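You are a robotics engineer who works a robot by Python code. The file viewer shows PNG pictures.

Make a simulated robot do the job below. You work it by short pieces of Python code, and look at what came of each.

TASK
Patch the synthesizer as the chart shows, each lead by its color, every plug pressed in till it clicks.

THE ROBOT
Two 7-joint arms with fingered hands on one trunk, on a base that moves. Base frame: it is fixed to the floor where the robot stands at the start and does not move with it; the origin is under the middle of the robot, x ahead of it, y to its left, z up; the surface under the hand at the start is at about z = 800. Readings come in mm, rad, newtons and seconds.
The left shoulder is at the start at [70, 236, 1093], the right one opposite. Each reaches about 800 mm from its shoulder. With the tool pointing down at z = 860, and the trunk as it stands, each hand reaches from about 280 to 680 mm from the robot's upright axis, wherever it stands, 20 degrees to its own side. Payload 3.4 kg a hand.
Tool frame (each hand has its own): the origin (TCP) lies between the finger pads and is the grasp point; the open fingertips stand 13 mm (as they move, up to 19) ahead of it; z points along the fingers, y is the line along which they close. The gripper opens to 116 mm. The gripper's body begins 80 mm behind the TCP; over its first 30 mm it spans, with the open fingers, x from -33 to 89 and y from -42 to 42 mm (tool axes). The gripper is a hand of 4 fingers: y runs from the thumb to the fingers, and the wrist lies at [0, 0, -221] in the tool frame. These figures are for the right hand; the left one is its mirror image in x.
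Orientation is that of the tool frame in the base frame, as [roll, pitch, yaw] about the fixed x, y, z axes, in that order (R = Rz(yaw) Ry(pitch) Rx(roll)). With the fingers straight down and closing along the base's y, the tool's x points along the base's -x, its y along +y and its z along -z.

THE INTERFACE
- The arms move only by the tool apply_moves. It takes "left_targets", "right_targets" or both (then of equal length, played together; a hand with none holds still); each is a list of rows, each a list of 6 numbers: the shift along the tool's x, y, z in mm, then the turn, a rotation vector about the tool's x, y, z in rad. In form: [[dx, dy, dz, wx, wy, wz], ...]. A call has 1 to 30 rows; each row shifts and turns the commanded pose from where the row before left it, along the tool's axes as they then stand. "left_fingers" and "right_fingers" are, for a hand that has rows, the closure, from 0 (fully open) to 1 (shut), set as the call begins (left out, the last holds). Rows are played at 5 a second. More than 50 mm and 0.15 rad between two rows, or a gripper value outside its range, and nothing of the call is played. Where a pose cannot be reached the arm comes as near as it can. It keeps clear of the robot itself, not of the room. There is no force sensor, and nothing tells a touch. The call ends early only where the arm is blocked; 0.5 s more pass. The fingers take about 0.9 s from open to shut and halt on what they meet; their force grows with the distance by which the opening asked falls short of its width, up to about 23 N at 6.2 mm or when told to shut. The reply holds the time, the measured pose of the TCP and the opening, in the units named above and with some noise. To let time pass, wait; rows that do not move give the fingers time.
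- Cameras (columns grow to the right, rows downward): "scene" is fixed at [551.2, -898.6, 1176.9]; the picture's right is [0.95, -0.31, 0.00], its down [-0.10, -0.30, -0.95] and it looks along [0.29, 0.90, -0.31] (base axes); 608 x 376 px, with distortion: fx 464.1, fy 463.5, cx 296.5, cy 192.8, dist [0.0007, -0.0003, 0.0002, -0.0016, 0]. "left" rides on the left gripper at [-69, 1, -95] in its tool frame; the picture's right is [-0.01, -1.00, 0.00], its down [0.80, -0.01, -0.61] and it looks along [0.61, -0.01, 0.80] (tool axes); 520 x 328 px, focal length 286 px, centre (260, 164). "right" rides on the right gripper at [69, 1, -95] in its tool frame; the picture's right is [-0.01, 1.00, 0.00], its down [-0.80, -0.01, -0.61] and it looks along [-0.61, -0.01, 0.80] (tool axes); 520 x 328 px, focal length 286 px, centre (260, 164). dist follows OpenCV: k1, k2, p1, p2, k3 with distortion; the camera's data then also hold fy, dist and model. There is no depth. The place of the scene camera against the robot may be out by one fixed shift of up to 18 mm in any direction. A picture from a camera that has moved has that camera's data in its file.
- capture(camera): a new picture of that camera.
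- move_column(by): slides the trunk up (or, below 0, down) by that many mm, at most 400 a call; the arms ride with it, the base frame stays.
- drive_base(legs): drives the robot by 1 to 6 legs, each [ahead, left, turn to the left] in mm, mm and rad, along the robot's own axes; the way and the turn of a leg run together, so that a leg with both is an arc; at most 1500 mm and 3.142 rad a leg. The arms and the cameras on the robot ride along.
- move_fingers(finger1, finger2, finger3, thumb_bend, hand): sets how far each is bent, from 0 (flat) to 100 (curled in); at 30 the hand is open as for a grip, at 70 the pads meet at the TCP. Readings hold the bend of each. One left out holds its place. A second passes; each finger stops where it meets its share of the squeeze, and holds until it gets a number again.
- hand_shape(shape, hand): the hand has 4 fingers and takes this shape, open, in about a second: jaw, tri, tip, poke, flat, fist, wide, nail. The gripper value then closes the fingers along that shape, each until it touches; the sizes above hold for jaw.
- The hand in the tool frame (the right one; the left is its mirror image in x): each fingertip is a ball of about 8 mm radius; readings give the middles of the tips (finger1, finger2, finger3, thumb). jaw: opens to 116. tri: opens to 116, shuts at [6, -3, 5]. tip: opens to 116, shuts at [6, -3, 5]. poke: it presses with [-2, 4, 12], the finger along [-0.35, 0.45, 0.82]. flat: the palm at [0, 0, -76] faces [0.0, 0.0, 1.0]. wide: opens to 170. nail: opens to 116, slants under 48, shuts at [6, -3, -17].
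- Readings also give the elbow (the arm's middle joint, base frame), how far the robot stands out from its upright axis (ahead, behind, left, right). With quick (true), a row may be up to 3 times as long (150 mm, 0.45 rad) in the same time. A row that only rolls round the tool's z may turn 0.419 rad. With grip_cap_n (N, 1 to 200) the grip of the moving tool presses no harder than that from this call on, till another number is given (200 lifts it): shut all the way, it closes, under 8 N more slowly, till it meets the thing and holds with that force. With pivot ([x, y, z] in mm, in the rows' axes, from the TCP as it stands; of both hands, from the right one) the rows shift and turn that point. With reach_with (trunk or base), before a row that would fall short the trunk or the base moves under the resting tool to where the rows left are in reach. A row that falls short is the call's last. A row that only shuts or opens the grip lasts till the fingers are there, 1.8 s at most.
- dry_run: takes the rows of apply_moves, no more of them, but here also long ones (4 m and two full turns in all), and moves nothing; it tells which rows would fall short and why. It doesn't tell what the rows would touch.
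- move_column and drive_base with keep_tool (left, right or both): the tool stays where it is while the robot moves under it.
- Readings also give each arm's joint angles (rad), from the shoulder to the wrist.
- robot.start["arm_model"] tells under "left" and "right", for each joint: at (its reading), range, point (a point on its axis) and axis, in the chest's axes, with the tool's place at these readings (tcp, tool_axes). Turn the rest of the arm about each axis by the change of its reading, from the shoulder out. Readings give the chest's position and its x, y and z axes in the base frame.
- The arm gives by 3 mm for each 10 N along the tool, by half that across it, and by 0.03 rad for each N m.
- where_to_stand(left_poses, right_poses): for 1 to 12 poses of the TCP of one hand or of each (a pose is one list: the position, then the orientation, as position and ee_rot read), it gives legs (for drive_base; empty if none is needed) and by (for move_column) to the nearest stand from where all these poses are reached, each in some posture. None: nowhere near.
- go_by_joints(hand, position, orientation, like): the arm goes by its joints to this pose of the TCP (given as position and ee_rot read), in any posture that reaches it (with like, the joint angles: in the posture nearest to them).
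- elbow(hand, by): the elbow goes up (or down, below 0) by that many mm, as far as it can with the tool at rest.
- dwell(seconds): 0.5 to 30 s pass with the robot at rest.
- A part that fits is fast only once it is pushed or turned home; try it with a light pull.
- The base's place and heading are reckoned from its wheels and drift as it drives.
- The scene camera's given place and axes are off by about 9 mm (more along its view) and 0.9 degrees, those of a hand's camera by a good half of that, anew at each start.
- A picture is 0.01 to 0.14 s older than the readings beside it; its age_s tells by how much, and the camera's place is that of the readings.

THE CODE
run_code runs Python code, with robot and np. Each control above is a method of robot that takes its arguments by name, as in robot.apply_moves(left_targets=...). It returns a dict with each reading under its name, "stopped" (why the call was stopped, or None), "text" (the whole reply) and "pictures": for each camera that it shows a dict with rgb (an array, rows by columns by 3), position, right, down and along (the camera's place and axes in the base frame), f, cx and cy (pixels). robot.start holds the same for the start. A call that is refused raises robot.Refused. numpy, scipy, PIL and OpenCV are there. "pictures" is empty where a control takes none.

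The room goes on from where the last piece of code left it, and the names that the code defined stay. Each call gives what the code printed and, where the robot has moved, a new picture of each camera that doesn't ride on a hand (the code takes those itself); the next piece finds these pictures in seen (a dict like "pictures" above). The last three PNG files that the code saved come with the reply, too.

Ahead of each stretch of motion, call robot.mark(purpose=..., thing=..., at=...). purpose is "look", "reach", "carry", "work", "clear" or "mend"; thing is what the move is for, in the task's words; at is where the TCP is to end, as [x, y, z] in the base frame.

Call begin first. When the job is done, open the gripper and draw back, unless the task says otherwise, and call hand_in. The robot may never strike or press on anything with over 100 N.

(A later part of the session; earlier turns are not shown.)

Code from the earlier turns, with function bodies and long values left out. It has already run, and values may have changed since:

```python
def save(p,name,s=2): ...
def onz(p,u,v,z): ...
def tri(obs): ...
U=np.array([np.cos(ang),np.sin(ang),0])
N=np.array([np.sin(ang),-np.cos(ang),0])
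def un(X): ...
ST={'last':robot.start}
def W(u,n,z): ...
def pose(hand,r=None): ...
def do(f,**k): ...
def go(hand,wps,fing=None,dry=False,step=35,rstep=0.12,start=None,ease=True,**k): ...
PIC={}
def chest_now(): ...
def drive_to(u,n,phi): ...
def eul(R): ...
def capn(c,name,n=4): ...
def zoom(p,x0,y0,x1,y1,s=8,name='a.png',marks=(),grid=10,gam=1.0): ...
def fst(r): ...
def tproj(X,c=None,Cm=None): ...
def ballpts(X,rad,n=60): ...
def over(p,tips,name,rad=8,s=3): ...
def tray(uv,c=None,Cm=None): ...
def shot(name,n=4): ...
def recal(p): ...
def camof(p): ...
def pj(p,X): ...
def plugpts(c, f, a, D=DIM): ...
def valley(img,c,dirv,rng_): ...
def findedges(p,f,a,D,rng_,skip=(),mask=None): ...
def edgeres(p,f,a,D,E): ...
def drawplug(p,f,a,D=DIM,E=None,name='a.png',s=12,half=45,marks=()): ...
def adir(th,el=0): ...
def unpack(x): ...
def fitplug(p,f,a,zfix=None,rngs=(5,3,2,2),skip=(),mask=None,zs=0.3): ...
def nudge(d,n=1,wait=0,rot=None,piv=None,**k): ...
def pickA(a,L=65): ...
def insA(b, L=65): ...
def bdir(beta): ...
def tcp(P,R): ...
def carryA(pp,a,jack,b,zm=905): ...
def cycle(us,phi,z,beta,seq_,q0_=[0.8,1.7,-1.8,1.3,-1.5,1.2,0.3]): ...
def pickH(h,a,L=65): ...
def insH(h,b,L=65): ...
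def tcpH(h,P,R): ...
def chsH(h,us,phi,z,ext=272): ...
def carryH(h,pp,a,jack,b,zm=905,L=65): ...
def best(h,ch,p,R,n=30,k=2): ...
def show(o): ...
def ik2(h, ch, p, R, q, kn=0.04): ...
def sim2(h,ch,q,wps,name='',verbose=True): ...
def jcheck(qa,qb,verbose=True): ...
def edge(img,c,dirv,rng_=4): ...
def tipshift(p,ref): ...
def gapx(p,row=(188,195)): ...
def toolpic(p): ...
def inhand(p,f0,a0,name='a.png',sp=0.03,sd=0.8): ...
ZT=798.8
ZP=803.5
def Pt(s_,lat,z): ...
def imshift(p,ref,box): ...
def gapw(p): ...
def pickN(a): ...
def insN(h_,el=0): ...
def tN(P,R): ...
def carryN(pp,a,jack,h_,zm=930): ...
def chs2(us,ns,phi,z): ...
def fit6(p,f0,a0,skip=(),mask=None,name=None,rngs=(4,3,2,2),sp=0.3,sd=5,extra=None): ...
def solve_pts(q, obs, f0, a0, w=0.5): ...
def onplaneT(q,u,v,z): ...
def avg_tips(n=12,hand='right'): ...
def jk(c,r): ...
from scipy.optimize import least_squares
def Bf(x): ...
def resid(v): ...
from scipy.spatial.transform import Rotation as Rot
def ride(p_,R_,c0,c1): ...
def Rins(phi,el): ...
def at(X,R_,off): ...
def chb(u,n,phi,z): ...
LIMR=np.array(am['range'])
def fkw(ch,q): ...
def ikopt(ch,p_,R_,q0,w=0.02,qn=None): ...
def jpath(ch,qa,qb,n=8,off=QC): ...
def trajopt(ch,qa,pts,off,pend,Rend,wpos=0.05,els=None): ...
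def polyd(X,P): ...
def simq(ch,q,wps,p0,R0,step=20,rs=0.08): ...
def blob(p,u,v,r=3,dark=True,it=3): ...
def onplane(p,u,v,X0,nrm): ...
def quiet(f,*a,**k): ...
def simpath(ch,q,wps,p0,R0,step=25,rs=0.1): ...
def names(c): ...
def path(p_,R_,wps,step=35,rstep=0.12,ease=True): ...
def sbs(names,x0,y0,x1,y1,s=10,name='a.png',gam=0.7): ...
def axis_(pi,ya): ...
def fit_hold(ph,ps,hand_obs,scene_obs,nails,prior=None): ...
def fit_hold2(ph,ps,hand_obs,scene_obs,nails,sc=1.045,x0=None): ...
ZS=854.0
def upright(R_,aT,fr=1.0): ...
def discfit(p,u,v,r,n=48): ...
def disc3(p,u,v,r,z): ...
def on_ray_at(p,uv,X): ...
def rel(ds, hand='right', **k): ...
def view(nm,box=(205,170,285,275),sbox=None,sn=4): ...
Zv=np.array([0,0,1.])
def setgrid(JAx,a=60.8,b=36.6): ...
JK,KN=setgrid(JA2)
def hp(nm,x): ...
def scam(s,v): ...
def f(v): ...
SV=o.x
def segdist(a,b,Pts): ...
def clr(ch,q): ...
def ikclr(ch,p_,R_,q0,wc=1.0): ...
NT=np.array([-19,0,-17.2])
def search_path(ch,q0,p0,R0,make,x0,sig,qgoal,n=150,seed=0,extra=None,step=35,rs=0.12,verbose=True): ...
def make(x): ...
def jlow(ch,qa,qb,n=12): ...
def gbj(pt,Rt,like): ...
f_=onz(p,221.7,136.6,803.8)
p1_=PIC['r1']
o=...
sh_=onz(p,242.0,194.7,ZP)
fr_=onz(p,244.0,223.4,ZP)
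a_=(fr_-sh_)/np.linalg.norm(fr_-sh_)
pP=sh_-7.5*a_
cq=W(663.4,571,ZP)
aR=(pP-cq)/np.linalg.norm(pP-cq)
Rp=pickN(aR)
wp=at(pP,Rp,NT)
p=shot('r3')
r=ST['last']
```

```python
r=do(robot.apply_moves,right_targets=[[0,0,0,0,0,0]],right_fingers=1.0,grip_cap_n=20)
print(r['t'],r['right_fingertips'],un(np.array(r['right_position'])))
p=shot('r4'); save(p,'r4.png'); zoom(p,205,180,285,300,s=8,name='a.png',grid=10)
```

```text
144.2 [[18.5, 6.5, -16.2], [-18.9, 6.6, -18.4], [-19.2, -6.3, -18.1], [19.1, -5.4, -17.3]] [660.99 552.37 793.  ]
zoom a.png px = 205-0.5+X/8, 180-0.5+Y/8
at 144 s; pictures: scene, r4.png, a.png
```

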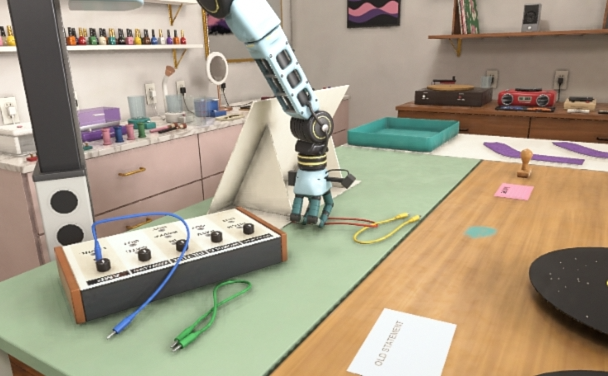

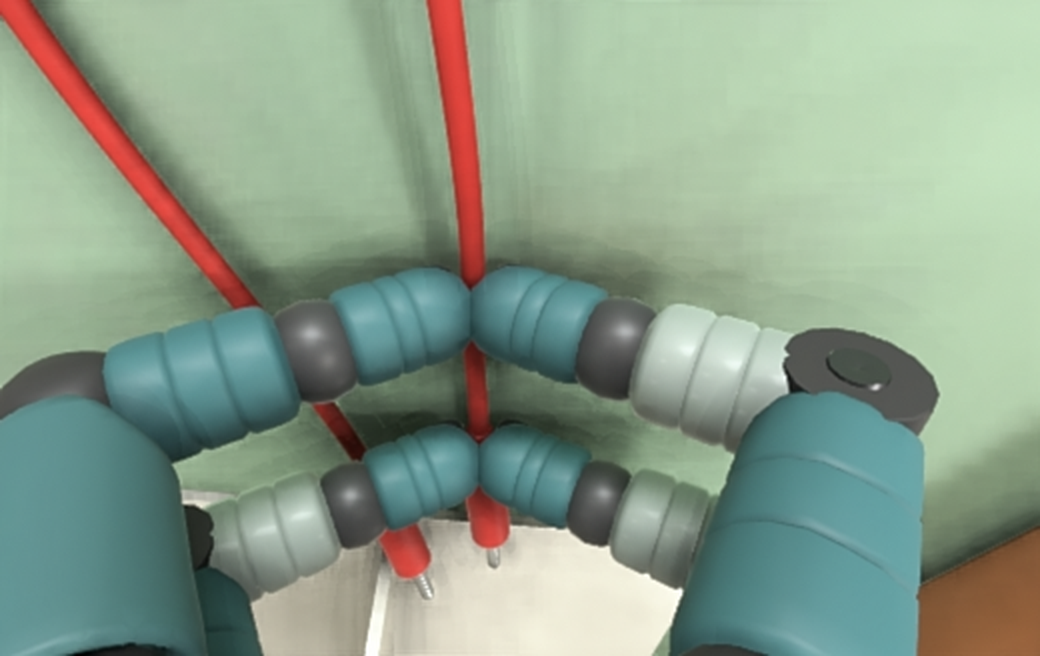

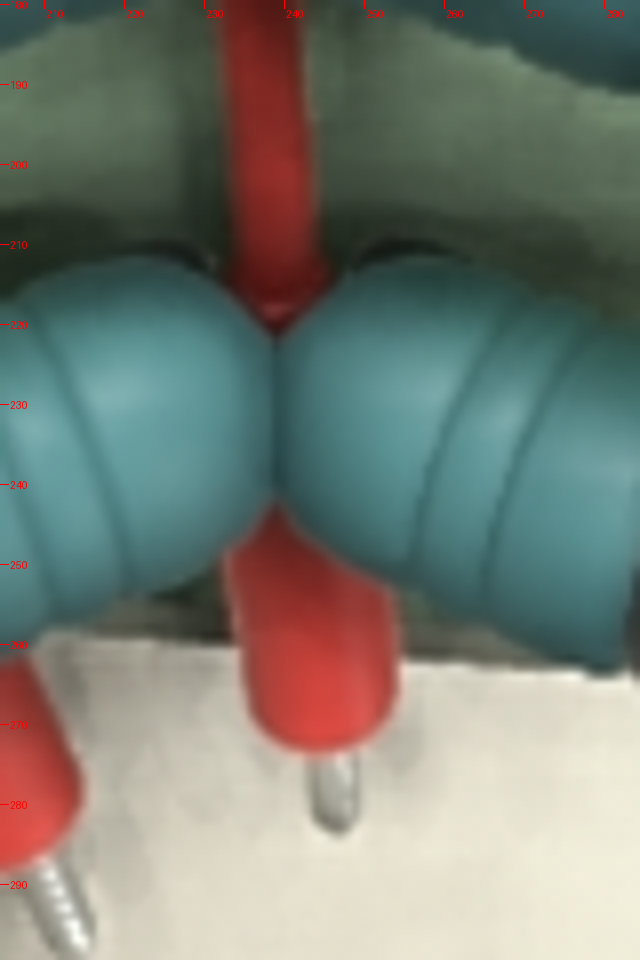

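```python
robot.mark(purpose='carry',thing='red plug to FILTER IN',at=list(np.round(p['t']+40*Zv,1)))
rel([4*Zv,8*Zv,8*Zv-2*aR,10*Zv-4*aR,10*Zv-4*aR])
p=shot('r5'); save(p,'r5.png'); zoom(p,205,180,285,300,s=8,name='a.png',grid=10)
s=scam(capn('scene','s_r5',6),SV); zoom(s,275,165,385,240,s=10,name='b.png',grid=10)
```

```text
t 145.9 None un [662.6 562.6 830.4] tips [[19.2, 6.6, -16.3], [-19.0, 7.2, -16.6], [-19.3, -5.2, -17.2], [18.8, -4.9, -16.5]]
zoom a.png px = 205-0.5+X/8, 180-0.5+Y/8
zoom b.png px = 275-0.5+X/10, 165-0.5+Y/10
at 146 s; pictures: scene, r5.png, a.png, b.png
```

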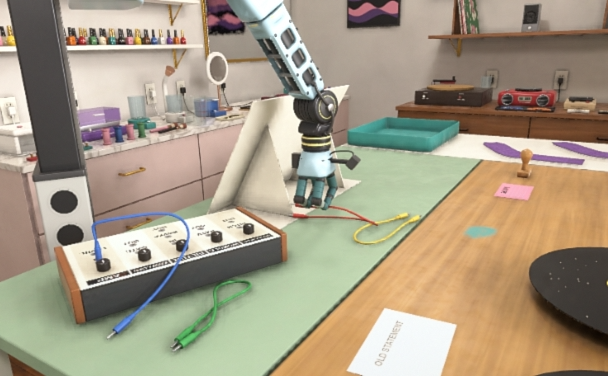

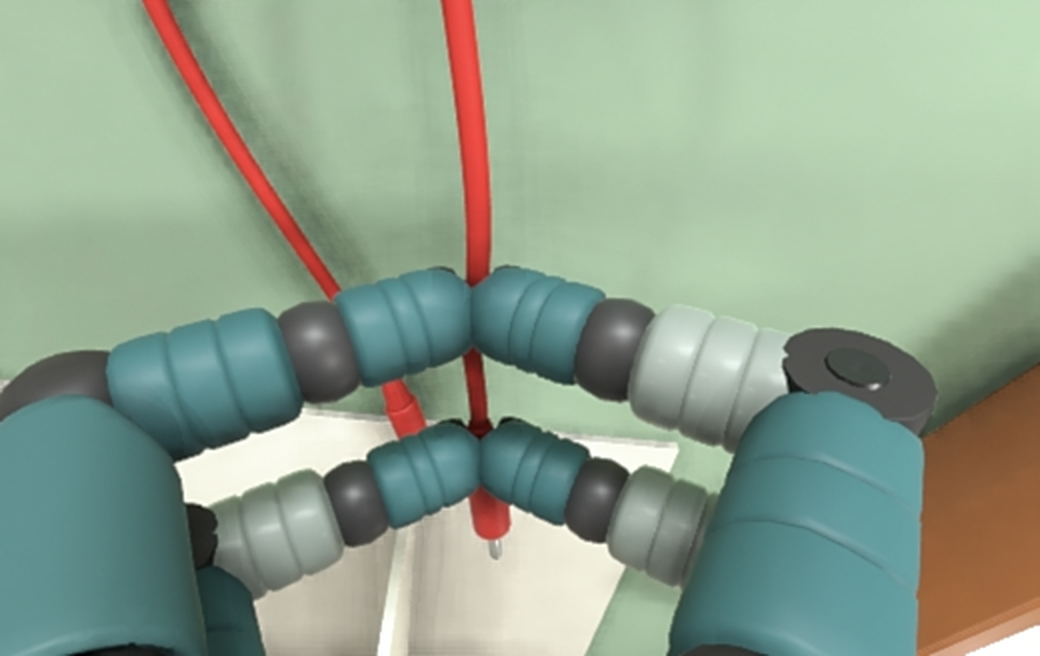

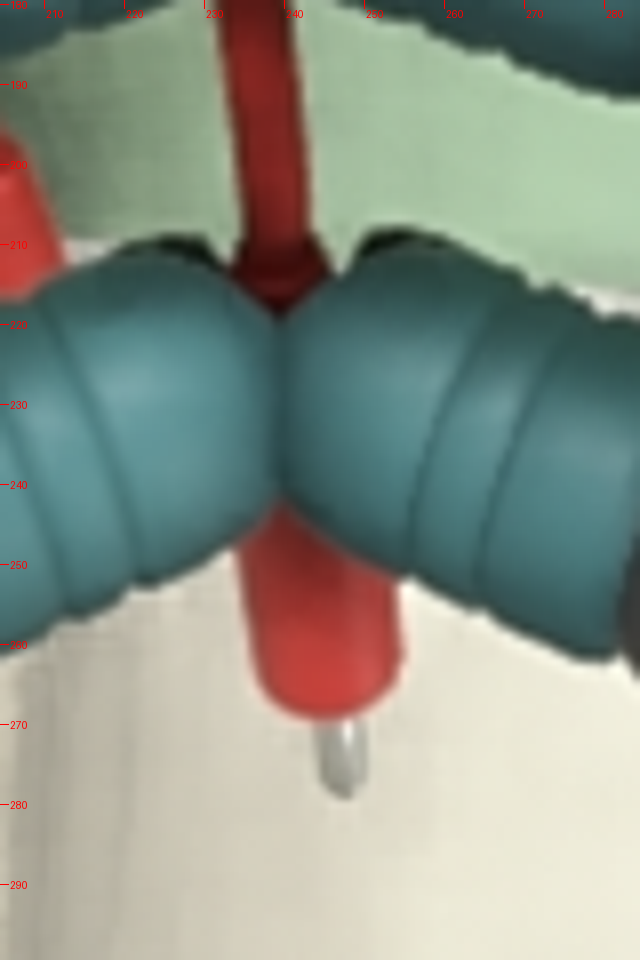

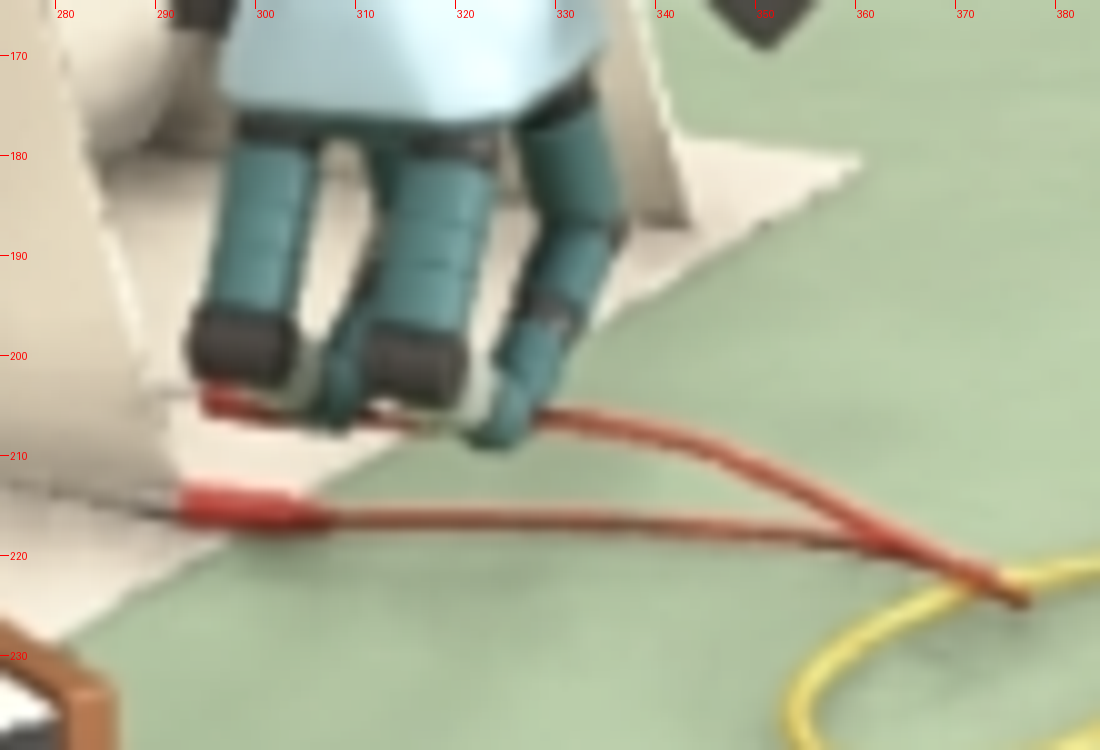

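```python
p1_=PIC['r1']; zoom(p1_,320,185,420,255,s=9,name='a.png',grid=10)
for k,uv in {'oout':(344,200),'wout':(372,219.5),'sweep':(399,237.5)}.items(): print(k,un(onz(p1_,*uv,ZS)).round(1),un(JK[k]).round(1))
p0_=PIC['r0']
OB0={}
for k,uv in {'pitch':(202.3,141.3),'oout':(197.6,166.3),'rate':(255,153.5),'wout':(246.6,177),'sweep':(293.3,187.5),'fout':(283.7,206.5),'envout':(337,197.5)}.items():
    OB0[k]=blob(p0_,*uv,r=2.6); print(k,un(onz(p0_,*OB0[k],ZS)).round(1),un(onz(p0_,*OB0[k],ZS)-JK[k]).round(1))
ch=chest_now(); q=np.array(ST['last']['right_joint angles']); pp,R=pose('right')
QC=np.array([19.,0,-10]); TIP=np.array([-66.,1.5,-8])
wA=[at(W(668,625,930),Rins(20,90),QC),at(W(645,640,1160),Rins(45,80),QC)]
Qs,e,m=simpath(ch,q,wA,pp,R); qA=Qs[-1]; print('A',qA.round(2),e,m,min(clr(ch,x).min() for x in Qs))
fin=[at(JK['oout']+40*Zv,Rins(-5,4),TIP),at(JK['oout']-14*Zv,Rins(-5,4),TIP)]
qF,e,m=ikopt(ch,*fin[1],np.array([-0.3,0.5,-0.6,1.3,2.0,1.3,0.8])); print('F',qF.round(2),e,m,clr(ch,qF))
for X,f2,e2 in [(W(470,570,1130),10,30),(W(470,570,1100),10,25),(W(480,580,1120),20,30),(W(470,560,1080),5,20)]:
    wB=at(X,Rins(f2,e2),QC)
    Qs,e,m=simpath(ch,qF,[fin[0],at(W(470,545,1020),Rins(0,12),QC),wB],*fin[1]); qB=Qs[-1]
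    print(un(X),f2,e2,'back-sim',qB.round(2),round(e,3),round(m,2)); L_=jlow(ch,qA,qB,6); print(L_.round().tolist(),min(clr(ch,qA+(qB-qA)*t).min() for t in np.linspace(0,1,7)).round())
```

```text
zoom a.png px = 320-0.5+X/9, 185-0.5+Y/9
oout [478.5 474.7 854. ] [486.3 486.3 854. ]
wout [424.1 448.6 854. ] [431.1 460.9 854. ]
sweep [365.7 421.8 854. ] [375.9 435.4 854. ]
pitch [470.9 511.1 854. ] [-0.1 -8.5  0. ]
oout [486.  477.4 854. ] [-0.3 -9.   0. ]
rate [415.6 486.2 854. ] [-0.2 -7.9  0. ]
wout [430.4 452.6 854. ] [-0.7 -8.3  0. ]
sweep [374.8 427.6 854. ] [-1.1 -7.8  0. ]
fout [389.4 393.9 854. ] [-1.8 -8.3  0. ]
envout [318.9 402.7 854. ] [-1.8 -7.2  0. ]
A [ 1.42  1.74 -1.62  1.89  1.47 -1.22  1.96] 2.9321720998389924e-05 0.3798684300286048 103.03786278884544
F [-0.58  0.3  -0.28  1.23  1.6   1.4   0.97] 6.20078733025731e-05 0.571879979286937 [346.88 125.73  93.58]
[ 470.  570. 1130.] 10 30 back-sim [-1.06 -0.05  0.62  2.38  2.84  0.52 -0.64] 0.083 0.03
[[633.0, 628.0, 1147.0, 1137.0], [809.0, 482.0, 1145.0, 1118.0], [908.0, 318.0, 1202.0, 1161.0], [945.0, 288.0, 1298.0, 1243.0], [916.0, 411.0, 1309.0, 1237.0], [763.0, 551.0, 1199.0, 1144.0], [481.0, 571.0, 1099.0, 1071.0]] 89.0
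[ 470.  570. 1100.] 10 25 back-sim [-1.05 -0.08  0.63  2.27  2.78  0.34 -0.59] 0.0 0.04
[[633.0, 628.0, 1147.0, 1137.0], [804.0, 489.0, 1142.0, 1115.0], [904.0, 327.0, 1188.0, 1148.0], [945.0, 290.0, 1276.0, 1225.0], [920.0, 406.0, 1286.0, 1216.0], [766.0, 548.0, 1177.0, 1121.0], [470.0, 571.0, 1079.0, 1052.0]] 87.0
[ 480.  580. 1120.] 20 30 back-sim [-1.09  0.05  0.61  2.14  2.27  0.15 -0.05] 0.186 0.03
[[633.0, 628.0, 1147.0, 1137.0], [786.0, 518.0, 1131.0, 1109.0], [886.0, 374.0, 1146.0, 1108.0], [933.0, 317.0, 1200.0, 1157.0], [916.0, 396.0, 1211.0, 1153.0], [773.0, 527.0, 1132.0, 1082.0], [482.0, 580.0, 1069.0, 1042.0]] 83.0
[ 470.  560. 1080.] 5 20 back-sim [-0.94 -0.22  0.59  2.18  2.23  0.28 -0.21] 0.0 0.05
[[633.0, 628.0, 1147.0, 1137.0], [810.0, 504.0, 1140.0, 1116.0], [919.0, 342.0, 1178.0, 1140.0], [965.0, 292.0, 1263.0, 1217.0], [943.0, 400.0, 1280.0, 1210.0], [786.0, 546.0, 1169.0, 1112.0], [470.0, 563.0, 1059.0, 1032.0]] 91.0
at 146 s; pictures: a.png
```

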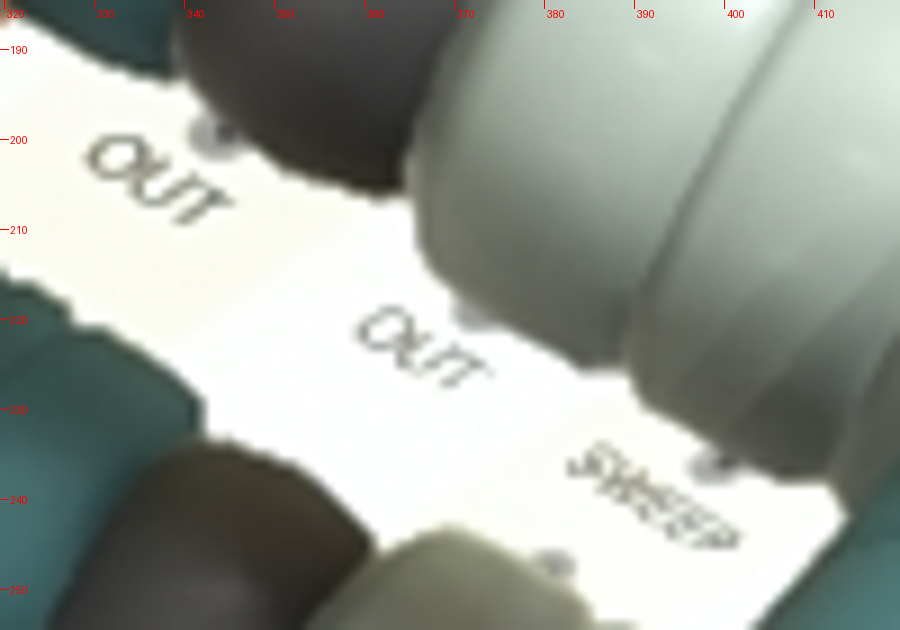

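```python
for k in JK: JK[k]=JK[k]-3*U-3*N
def iknear(ch,p_,R_,qs,qref,w=0.05):
    def f(q):
        a,b,_=fkw(ch,q); m=np.minimum(q-LIMR[:,0],LIMR[:,1]-q)
        return np.r_[(a-p_)/5,Rot.from_matrix(b@R_.T).as_rotvec()*60,w*(q-qref)*np.array([1,1,1,1,1,0.2,0.3]),0.05*np.exp(-5*m)]
    o=least_squares(f,np.clip(qs,LIMR[:,0]+.01,LIMR[:,1]-.01),bounds=(LIMR[:,0],LIMR[:,1]),max_nfev=50); q=o.x
    return q,np.linalg.norm(o.fun[:6]),np.minimum(q-LIMR[:,0],LIMR[:,1]-q).min()
fin=[at(JK['oout']+40*Zv,Rins(-5,4),TIP),at(JK['oout']-14*Zv,Rins(-5,4),TIP)]
for (u_,n_,phi) in [(576.6,-3.5,57.2),(580,-6,45),(590,-6,38),(600,-6,30)]:
    chB=chb(u_,n_,phi,ch[0][2]); a_,b_,_=fkw(chB,qA); print('stance',phi,'Q',un(a_+b_@QC).round())
    for X,f2,e2 in [(W(470,575,1130),15,35),(W(470,570,1090),15,25),(W(470,560,1060),10,20)]:
      for q3ref in (-1.6,-0.9):
        wB=at(X,Rins(f2,e2),QC); qr=qA.copy(); qr[2]=q3ref; qr[0]=0.3 if q3ref<-1.2 else -0.3; qs=qr.copy(); qs[5]=0.7; qs[4]=2; qs[6]=1.3
        qB,e,m=iknear(chB,*wB,qs,qr)
        Qs,e2_,m2=simpath(chB,qB,[at(W(470,545,1020),Rins(0,12),QC)]+fin,*wB)
        L_=jlow(chB,qA,qB,8)
        print('  ',un(X),e2,qB.round(2),'m %.2f'%m,'-> ',Qs[-1].round(2),'e %.2f m %.2f'%(e2_,m2),'umax %d zmin %d'%(L_[:,0].max(),L_[:,2].min()),clr(chB,Qs[-1]).round())
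```

```text
stance 57.2 Q [ 640.  639. 1161.]
   [ 470.  575. 1130.] 35 [ 0.26  2.09 -1.68  2.4   2.49  1.08  1.17] m 0.11 ->  [-0.15  0.71 -1.25  1.23  2.39  1.85  1.18] e 0.00 m 0.04 umax 673 zmin 1084 [262. 130.  97.]
   [ 470.  575. 1130.] 35 [-0.32  2.12 -1.26  2.4   2.54  1.24  1.41] m 0.11 ->  [-0.18  0.7  -1.2   1.23  2.35  1.83  1.16] e 0.00 m 0.06 umax 662 zmin 1075 [267. 130.  97.]
   [ 470.  570. 1090.] 25 [ 0.24  1.77 -1.77  2.21  2.39  1.41  1.2 ] m 0.30 ->  [-0.16  0.7  -1.24  1.23  2.38  1.84  1.17] e 0.00 m 0.05 umax 705 zmin 1049 [263. 130.  97.]
   [ 470.  570. 1090.] 25 [-0.41  1.79 -1.18  2.21  2.45  1.49  1.29] m 0.30 ->  [-0.21  0.69 -1.15  1.23  2.32  1.82  1.15] e 0.00 m 0.08 umax 702 zmin 1046 [270. 130.  97.]
   [ 470.  560. 1060.] 20 [ 0.17  1.56 -1.72  2.09  2.46  1.61  1.2 ] m 0.40 ->  [-0.18  0.7  -1.2   1.23  2.35  1.83  1.16] e 0.00 m 0.06 umax 734 zmin 1024 [267. 130.  97.]
   [ 470.  560. 1060.] 20 [-0.47  1.56 -1.07  2.09  2.46  1.6   1.2 ] m 0.40 ->  [-0.25  0.67 -1.09  1.23  2.27  1.79  1.13] e 0.00 m 0.10 umax 736 zmin 1024 [276. 130.  97.]
stance 45 Q [ 506.  635. 1161.]
   [ 470.  575. 1130.] 35 [ 0.34  1.94 -1.43  2.38  2.71  0.96  0.8 ] m 0.13 ->  [ 0.15  0.67 -1.57  1.2   2.45  1.82  1.11] e 0.00 m 0.08 umax 617 zmin 1108 [278. 130.  97.]
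   [ 470.  575. 1130.] 35 [-0.19  2.02 -1.    2.38  2.7   1.05  1.02] m 0.13 ->  [-0.13  0.61 -1.08  1.2   2.09  1.65  0.98] e 0.00 m 0.19 umax 597 zmin 1108 [319. 130.  97.]
   [ 470.  570. 1090.] 25 [ 0.35  1.68 -1.59  2.2   2.44  1.22  0.92] m 0.31 ->  [ 0.18  0.67 -1.62  1.2   2.48  1.83  1.13] e 0.00 m 0.07 umax 632 zmin 1068 [275. 130.  97.]
   [ 470.  570. 1090.] 25 [-0.31  1.71 -0.97  2.2   2.47  1.27  0.98] m 0.31 ->  [-0.14  0.61 -1.06  1.2   2.07  1.64  0.97] e 0.00 m 0.28 umax 628 zmin 1068 [321. 130.  97.]
   [ 470.  560. 1060.] 20 [ 0.28  1.48 -1.57  2.07  2.43  1.42  0.94] m 0.43 ->  [ 0.15  0.67 -1.57  1.2   2.45  1.82  1.11] e 0.00 m 0.08 umax 655 zmin 1038 [278. 130.  97.]
   [ 470.  560. 1060.] 20 [-0.36  1.46 -0.91  2.07  2.39  1.38  0.89] m 0.44 ->  [-0.16  0.6  -1.02  1.2   2.04  1.63  0.96] e 0.00 m 0.29 umax 664 zmin 1038 [324. 130.  97.]
stance 38 Q [ 439.  621. 1161.]
   [ 470.  575. 1130.] 35 [ 0.35  1.83 -1.29  2.34  2.82  0.91  0.61] m 0.05 ->  [ 0.14  0.63 -1.48  1.18  2.28  1.71  1.02] e 0.00 m 0.18 umax 590 zmin 1108 [307. 130.  97.]
   [ 470.  575. 1130.] 35 [-0.29  1.95 -0.75  2.34  2.79  0.98  0.86] m 0.08 ->  [-0.17  0.53 -0.91  1.18  1.86  1.49  0.9 ] e 0.00 m 0.16 umax 563 zmin 1108 [352. 130.  97.]
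   [ 470.  570. 1090.] 25 [ 0.4   1.6  -1.51  2.17  2.47  1.11  0.78] m 0.34 ->  [ 0.2   0.63 -1.57  1.18  2.35  1.74  1.05] e 0.00 m 0.17 umax 596 zmin 1068 [300. 130.  97.]
   [ 470.  570. 1090.] 25 [-0.26  1.61 -0.87  2.17  2.48  1.13  0.8 ] m 0.34 ->  [-0.11  0.56 -1.02  1.18  1.95  1.54  0.91] e 0.00 m 0.40 umax 596 zmin 1068 [344. 130.  97.]
   [ 470.  560. 1060.] 20 [ 0.32  1.42 -1.51  2.05  2.41  1.31  0.81] m 0.45 ->  [ 0.18  0.63 -1.54  1.18  2.33  1.73  1.04] e 0.00 m 0.18 umax 615 zmin 1038 [302. 130.  97.]
   [ 470.  560. 1060.] 20 [-0.28  1.37 -0.85  2.05  2.36  1.24  0.74] m 0.47 ->  [-0.12  0.55 -1.    1.18  1.94  1.53  0.91] e 0.00 m 0.41 umax 628 zmin 1038 [345. 130.  97.]
stance 30 Q [ 363.  594. 1161.]
   [ 470.  575. 1130.] 35 [-0.77  2.18 -0.25  2.28  2.86  0.99  0.99] m 0.00 ->  [-0.34  0.08 -0.16  1.13  1.02  0.98  0.94] e 0.00 m 0.05 umax 479 zmin 1108 [401. 130.  97.]
   [ 470.  575. 1130.] 35 [-0.77  2.18 -0.25  2.28  2.86  0.99  0.99] m 0.00 ->  [-0.34  0.08 -0.16  1.13  1.02  0.98  0.94] e 0.00 m 0.05 umax 479 zmin 1108 [401. 130.  97.]
   [ 470.  570. 1090.] 25 [ 0.46  1.48 -1.44  2.12  2.52  1.    0.61] m 0.35 ->  [ 0.23  0.57 -1.53  1.13  2.22  1.63  0.97] e 0.00 m 0.30 umax 562 zmin 1068 [326. 130.  97.]
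   [ 470.  570. 1090.] 25 [-0.16  1.45 -0.79  2.12  2.51  0.96  0.55] m 0.35 ->  [-0.06  0.5  -1.    1.13  1.83  1.42  0.87] e 0.00 m 0.45 umax 575 zmin 1068 [365. 130.  97.]
   [ 470.  560. 1060.] 20 [ 0.38  1.32 -1.45  2.    2.41  1.19  0.68] m 0.45 ->  [ 0.21  0.57 -1.51  1.13  2.21  1.62  0.97] e 0.00 m 0.31 umax 574 zmin 1038 [328. 130.  97.]
   [ 470.  560. 1060.] 20 [-0.18  1.24 -0.82  2.    2.34  1.08  0.55] m 0.51 ->  [-0.06  0.5  -1.    1.13  1.83  1.42  0.87] e 0.00 m 0.55 umax 599 zmin 1038 [365. 130.  97.]
at 146 s; pictures: none, as the robot has not moved
```

```python
wA=[at(W(668,625,925),Rins(18,90),QC),at(W(655,645,1040),Rins(30,85),QC)]
robot.mark(purpose='carry',thing='red plug to OSCILLATOR OUT',at=list(np.round(fin[0][0],1)))
go('right',wA,step=22)
print(ST['last']['right_fingertips'])
p=shot('r6'); save(p,'r6.png')
s=scam(capn('scene','s_r6',4),SV); zoom(s,270,70,440,260,s=5,name='b.png',grid=10)
```

```text
t 149.2 stopped None base [446.0, 365.6, 0.109] chest [447.6, 364.0, 1422.4]
right p [ 899.6  -83.2 1029.2] un [ 646.76  630.8  1029.2 ] gap 0.0 q [1.183, 1.489, -1.698, 1.644, 1.435, -0.995, 2.262] elb un [ 401.42  486.94 1399.8 ]
 err [ 1.51 -0.62  0.82] [0.32 0.26 0.05]
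[[19.2, 6.6, -16.3], [-19.0, 7.2, -16.6], [-18.6, -5.4, -18.3], [19.3, -5.1, -18.3]]
zoom b.png px = 270-0.5+X/5, 70-0.5+Y/5
at 149 s; pictures: scene, r6.png, b.png
```

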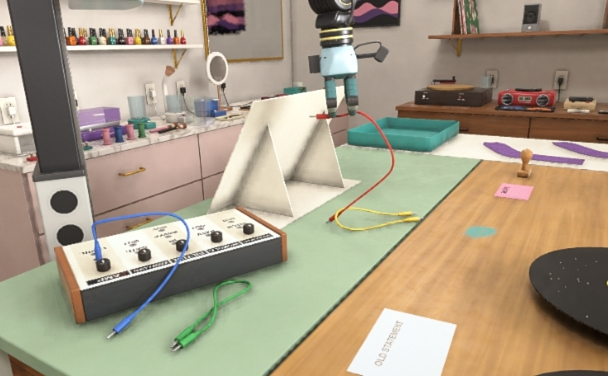

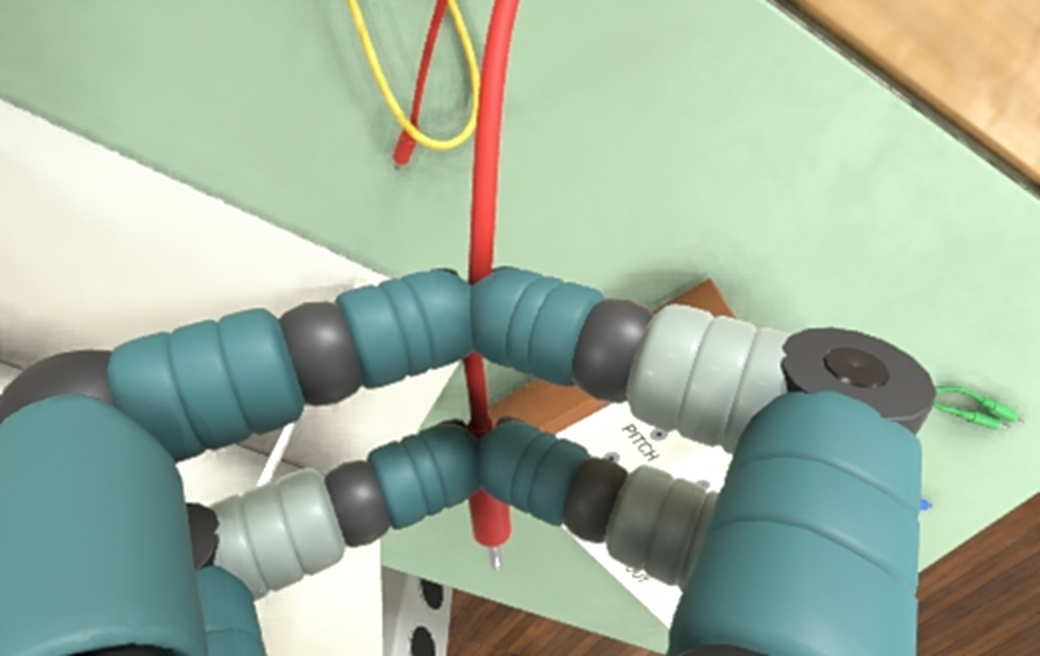

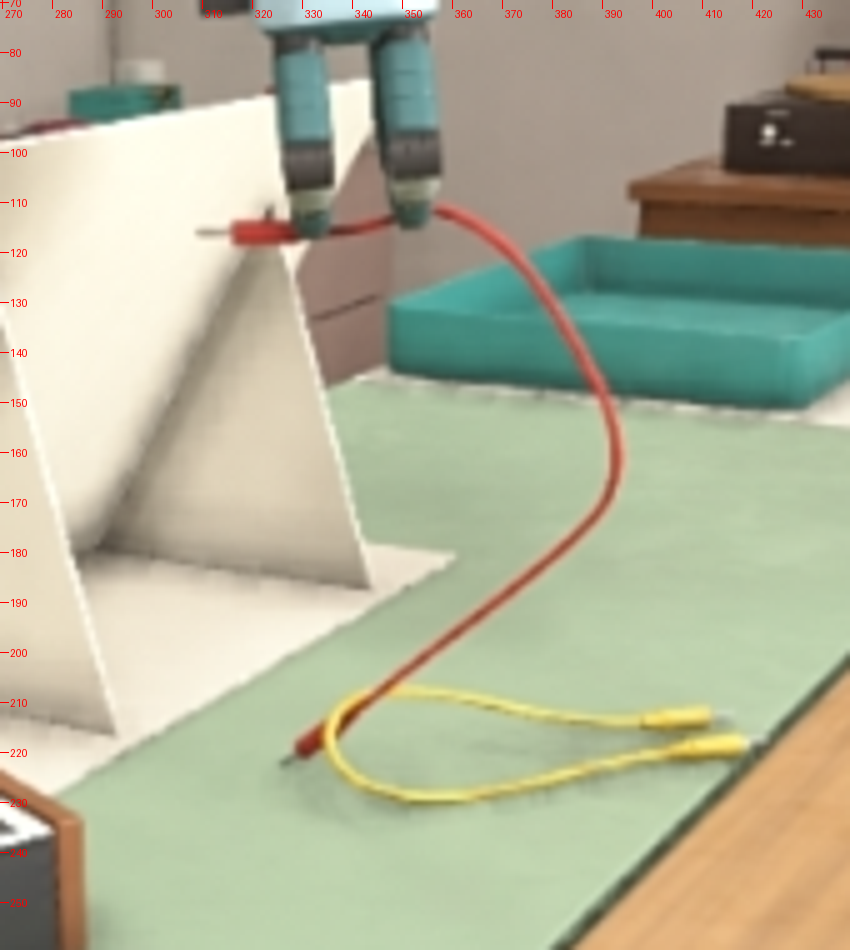

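```python
go('right',[at(W(650,645,1170),Rins(40,80),QC)],step=20)
print(ST['last']['right_fingertips'])
p=shot('r7'); save(p,'r7.png')
s=scam(capn('scene','s_r7',4),SV); zoom(s,270,10,440,260,s=4,name='b.png',grid=10)
```

```text
t 151.6 stopped None base [446.0, 365.6, 0.109] chest [448.0, 364.7, 1420.5]
right p [ 892.3  -87.6 1157.8] un [ 638.32  629.62 1157.8 ] gap 0.0 q [1.321, 1.74, -1.487, 1.911, 1.466, -1.248, 2.077] elb un [ 350.   457.  1429.6]
 err [-2.09  1.36  0.95] [-0.28 -0.09 -0.22]
[[19.2, 6.6, -16.3], [-19.0, 7.2, -16.6], [-18.6, -5.4, -18.3], [19.3, -5.1, -18.3]]
zoom b.png px = 270-0.5+X/4, 10-0.5+Y/4
at 156 s; pictures: scene, r7.png, b.png
```

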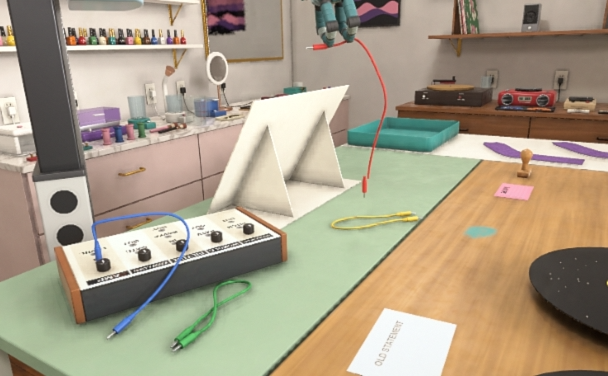

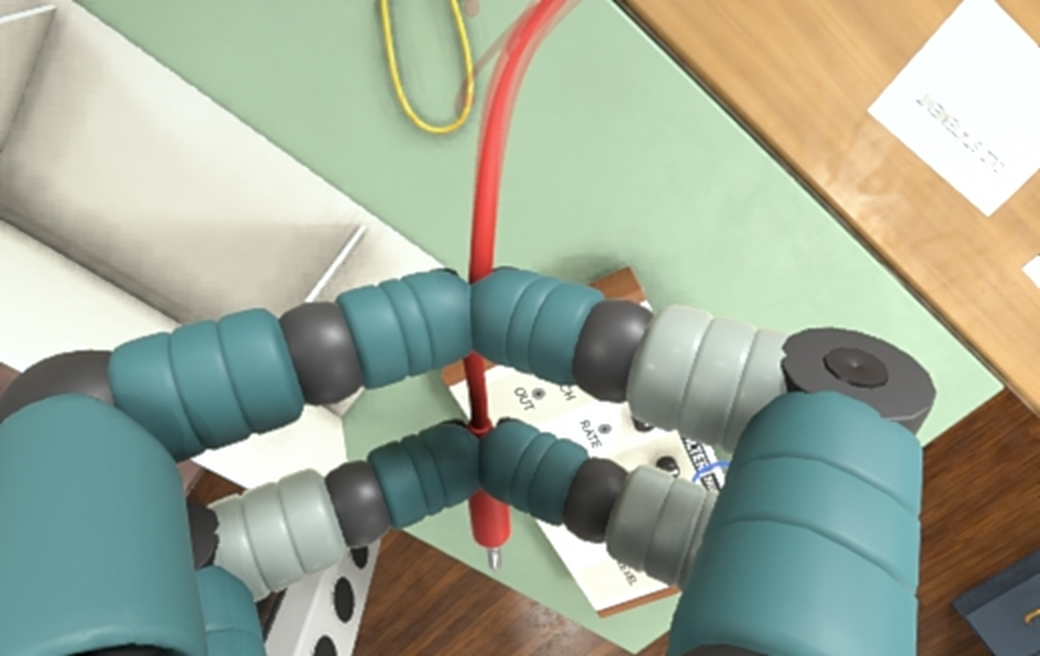

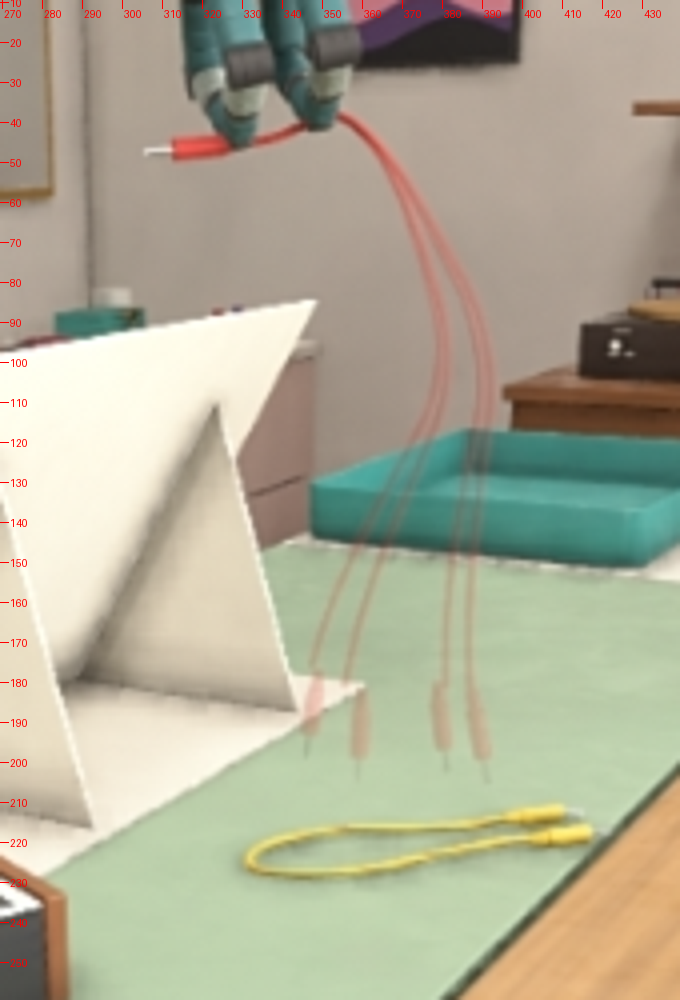

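```python
drive_to(595,-6,34)
ch=chest_now(); qA=np.array(ST['last']['right_joint angles']); pp,R=pose('right')
p=shot('r8',n=1); save(p,'r8.png')
for X,f2,e2 in [(W(455,585,1110),18,28),(W(450,590,1100),20,28),(W(440,580,1105),15,28)]:
    wB=at(X,Rins(f2,e2),QC); qr=qA.copy(); qr[2]=-0.9; qr[0]=-0.3; qs=qr.copy(); qs[5]=0.7; qs[4]=2; qs[6]=1.3
    qB,e,m=iknear(ch,*wB,qs,qr)
    Qs,e2_,m2=simpath(ch,qB,[at(W(450,570,1020),Rins(10,14),QC)]+fin,*wB); L_=jlow(ch,qA,qB,8)
    print(un(X),qB.round(2),'m %.2f'%m,'-> ',Qs[-1].round(2),'e %.2f m %.2f'%(e2_,m2),L_.round().tolist(),min(clr(ch,qA+(qB-qA)*t).min() for t in np.linspace(0,1,7)).round())
```

```text
[11.38 14.73] -0.405705972839036
t 161.1 stopped None base [459.0, 373.7, -0.291] chest [460.0, 377.1, 1420.2]
left p [1073.   539.5 1429.1] un [1173.4   255.99 1429.1 ] gap 115.7 q [1.3, 1.731, -1.18, 2.086, -1.061, 0.258, -1.983] elb un [1047.3  -249.01 1438.1 ]
right p [ 692.1 -211.3 1158.1] un [ 404.89  599.76 1158.1 ] gap 0.0 q [1.321, 1.74, -1.487, 1.911, 1.466, -1.25, 2.077] elb un [ 199.8   328.17 1424.5 ]
base un [591.89  -1.56   0.  ] 34.32692816169305 [592.0, 263.0, 572.0, 567.0]
[ 455.  585. 1110.] [-0.23  1.76 -0.82  2.19  2.52  0.95  0.82] m 0.32 ->  [-0.12  0.53 -0.97  1.18  1.86  1.47  0.88] e 0.00 m 0.40 [[403.0, 598.0, 1159.0, 1149.0], [455.0, 589.0, 1139.0, 1120.0], [500.0, 579.0, 1129.0, 1101.0], [533.0, 573.0, 1125.0, 1091.0], [552.0, 574.0, 1124.0, 1087.0], [553.0, 580.0, 1121.0, 1083.0], [537.0, 587.0, 1114.0, 1077.0], [503.0, 591.0, 1102.0, 1069.0], [455.0, 585.0, 1089.0, 1062.0]] 135.0
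[ 450.  590. 1100.] [-0.24  1.74 -0.83  2.14  2.45  0.9   0.87] m 0.38 ->  [-0.12  0.53 -0.97  1.18  1.86  1.47  0.88] e 0.00 m 0.44 [[403.0, 598.0, 1159.0, 1149.0], [451.0, 590.0, 1137.0, 1119.0], [493.0, 582.0, 1125.0, 1098.0], [524.0, 577.0, 1118.0, 1085.0], [541.0, 578.0, 1114.0, 1078.0], [543.0, 583.0, 1109.0, 1072.0], [528.0, 590.0, 1102.0, 1065.0], [496.0, 594.0, 1091.0, 1058.0], [450.0, 590.0, 1079.0, 1052.0]] 138.0
[ 440.  580. 1105.] [-0.24  1.76 -0.85  2.2   2.53  1.    0.85] m 0.32 ->  [-0.11  0.53 -0.98  1.18  1.87  1.48  0.88] e 0.00 m 0.40 [[403.0, 598.0, 1159.0, 1149.0], [456.0, 588.0, 1138.0, 1118.0], [500.0, 578.0, 1127.0, 1098.0], [533.0, 572.0, 1123.0, 1088.0], [550.0, 573.0, 1121.0, 1083.0], [549.0, 579.0, 1117.0, 1078.0], [530.0, 586.0, 1109.0, 1071.0], [492.0, 588.0, 1096.0, 1063.0], [440.0, 580.0, 1084.0, 1057.0]] 133.0
at 162 s; pictures: scene, r8.png
```

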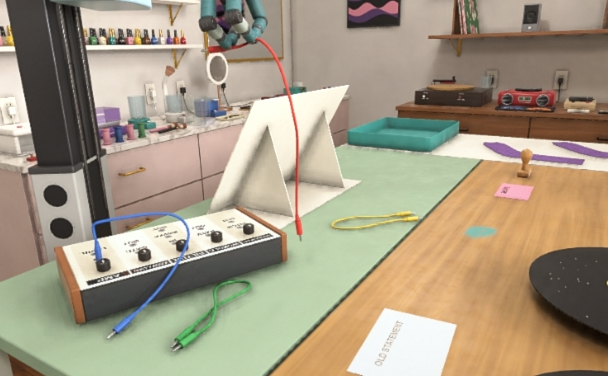

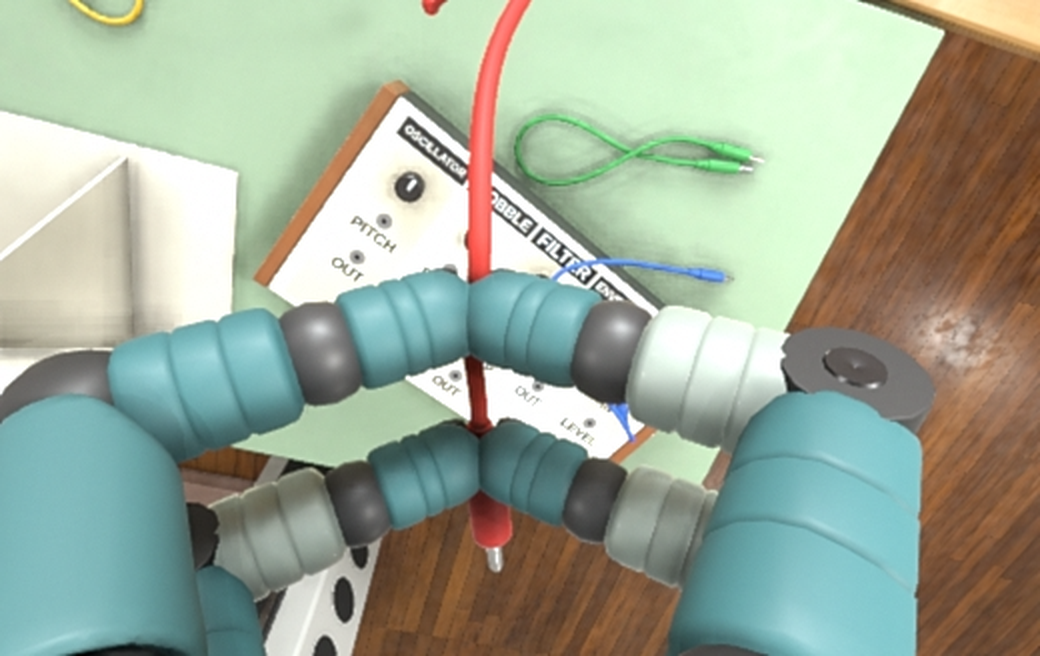

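```python
p=PIC['r8']
for k,uv in {'pitch':(192,110),'oout':(178.3,128.3),'level':(294.5,211.5)}.items():
    b_=blob(p,*uv,r=2.6); print(k,un(onz(p,*b_,858)).round(1),un(JK[k]).round(1))
for uv in [(258,72),(272,58),(290,92),(376,78),(375,84),(362,138)]: print(uv,un(onz(p,*uv,802)).round())
wB=at(W(445,588,1105),Rins(20,28),QC); qr=qA.copy(); qr[2]=-0.9; qr[0]=-0.3; qs=qr.copy(); qs[5]=0.7; qs[4]=2; qs[6]=1.3
qB,e,m=iknear(ch,*wB,qs,qr)
r=gbj(*wB,qB)
p=shot('r9',n=2); save(p,'r9.png'); s=scam(capn('scene','s_r9',2),SV); save(s,'s.png')
```

```text
pitch [469.8 512.8 858. ] [468.  516.6 854. ]
oout [484.4 479.9 858. ] [483.3 483.3 854. ]
level [265.2 381.4 858. ] [262.5 381.5 854. ]
(258, 72) [389. 582. 802.]
(272, 58) [374. 608. 802.]
(290, 92) [330. 566. 802.]
(376, 78) [206. 625. 802.]
(375, 84) [204. 616. 802.]
(362, 138) [183. 525. 802.]
Traceback (most recent call last):
  File "code138", line 8, in <module>
    r=gbj(*wB,qB)
  File "code125", line 3, in gbj
    r=do(robot.go_by_joints,hand='right',position=[float(x) for x in pt],orientation=[float(x) for x in eul(Rt)],like=[float(x) for x in like])
  File "code5", line 42, in do
    r=f(**k); ST['last']=r; return r
Refused: it found no way there; nothing moved
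at 164 s; pictures: scene
```

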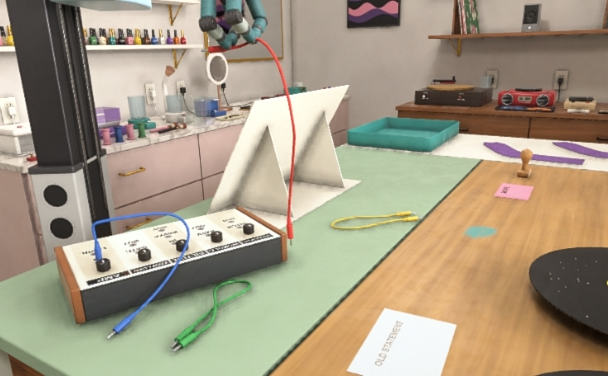

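```python
print(qB.round(2),e,m,eul(wB[1]),un(fkw(ch,qB)[2][3]).round())
o=robot.dry_run(right_targets=[[float(x) for x in np.r_[R.T@(wB[0]-pp),Rot.from_matrix(R.T@wB[1]).as_rotvec()]]]); print(o['text'][:500])
for q1r,q3r in ((0.0,-1.1),(0.3,-1.5)):
    qr=qA.copy(); qr[2]=q3r; qr[0]=q1r; qs=qr.copy(); qs[5]=0.7; qs[4]=2; qs[6]=1.3
    qq,e,m=iknear(ch,*wB,qs,qr)
    Qs,e2_,m2=simpath(ch,qq,[at(W(450,570,1020),Rins(10,14),QC)]+fin,*wB); L_=jlow(ch,qA,qq,8)
    print(qq.round(2),'m %.2f'%m,'-> ',Qs[-1].round(2),'e %.2f m %.2f'%(e2_,m2),L_[:,0].max().round(),L_[:,2].min().round(),un(fkw(ch,qq)[2][3]).round())
```

```text
[-0.24  1.78 -0.85  2.15  2.44  0.91  0.91] 0.00012574619605702818 0.3607105802229622 [3.141592653589793, -1.0821041362364843, -0.5410520681182425] [ 230.  362. 1450.]
every row is in reach
right fingertips at the last pose, as now bent (base frame): [[706.0, -179.0, 1109.0], [691.0, -171.0, 1075.0], [697.0, -160.0, 1075.0], [712.0, -170.0, 1109.0]]
[ 0.02  1.74 -1.07  2.15  2.43  0.87  0.85] m 0.36 ->  [-0.01  0.58 -1.18  1.18  2.02  1.57  0.92] e 0.00 m 0.37 541.0 1084.0 [ 220.  351. 1443.]
[ 0.38  1.72 -1.4   2.15  2.44  0.84  0.8 ] m 0.36 ->  [ 0.17  0.62 -1.49  1.18  2.25  1.68  0.99] e 0.00 m 0.24 545.0 1084.0 [ 212.  340. 1435.]
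at 164 s; pictures: scene
```

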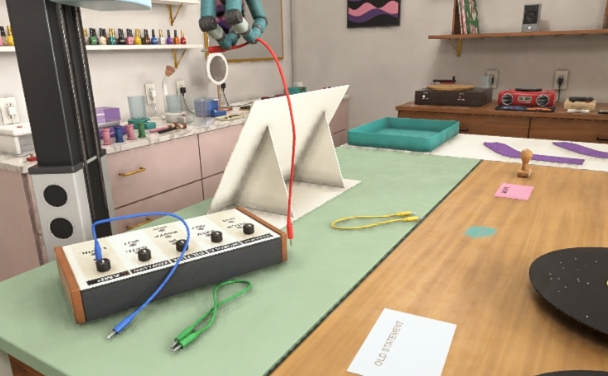

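```python
def try_gbj(w,likes):
    for lk in likes:
        try:
            return gbj(*w,lk)
        except robot.Refused as ex: print('refused',np.round(lk,2),ex)
    return None
likes=[]
for q1r,q3r in ((0.0,-1.1),(0.2,-1.3),(0.4,-1.5)):
    qr=qA.copy(); qr[2]=q3r; qr[0]=q1r; qs=qr.copy(); qs[5]=0.7; qs[4]=2; qs[6]=1.3
    likes.append(iknear(ch,*wB,qs,qr)[0])
r=try_gbj(wB,likes)
if r is not None:
    p=shot('r9',n=2); save(p,'r9.png'); s=scam(capn('scene','s_r9',2),SV); save(s,'s.png')
```

```text
refused [ 0.02  1.74 -1.07  2.15  2.43  0.87  0.85] it found no way there; nothing moved
refused [ 0.22  1.73 -1.26  2.15  2.43  0.85  0.82] it found no way there; nothing moved
refused [ 0.43  1.72 -1.45  2.15  2.44  0.83  0.79] it found no way there; nothing moved
at 164 s; pictures: scene
```

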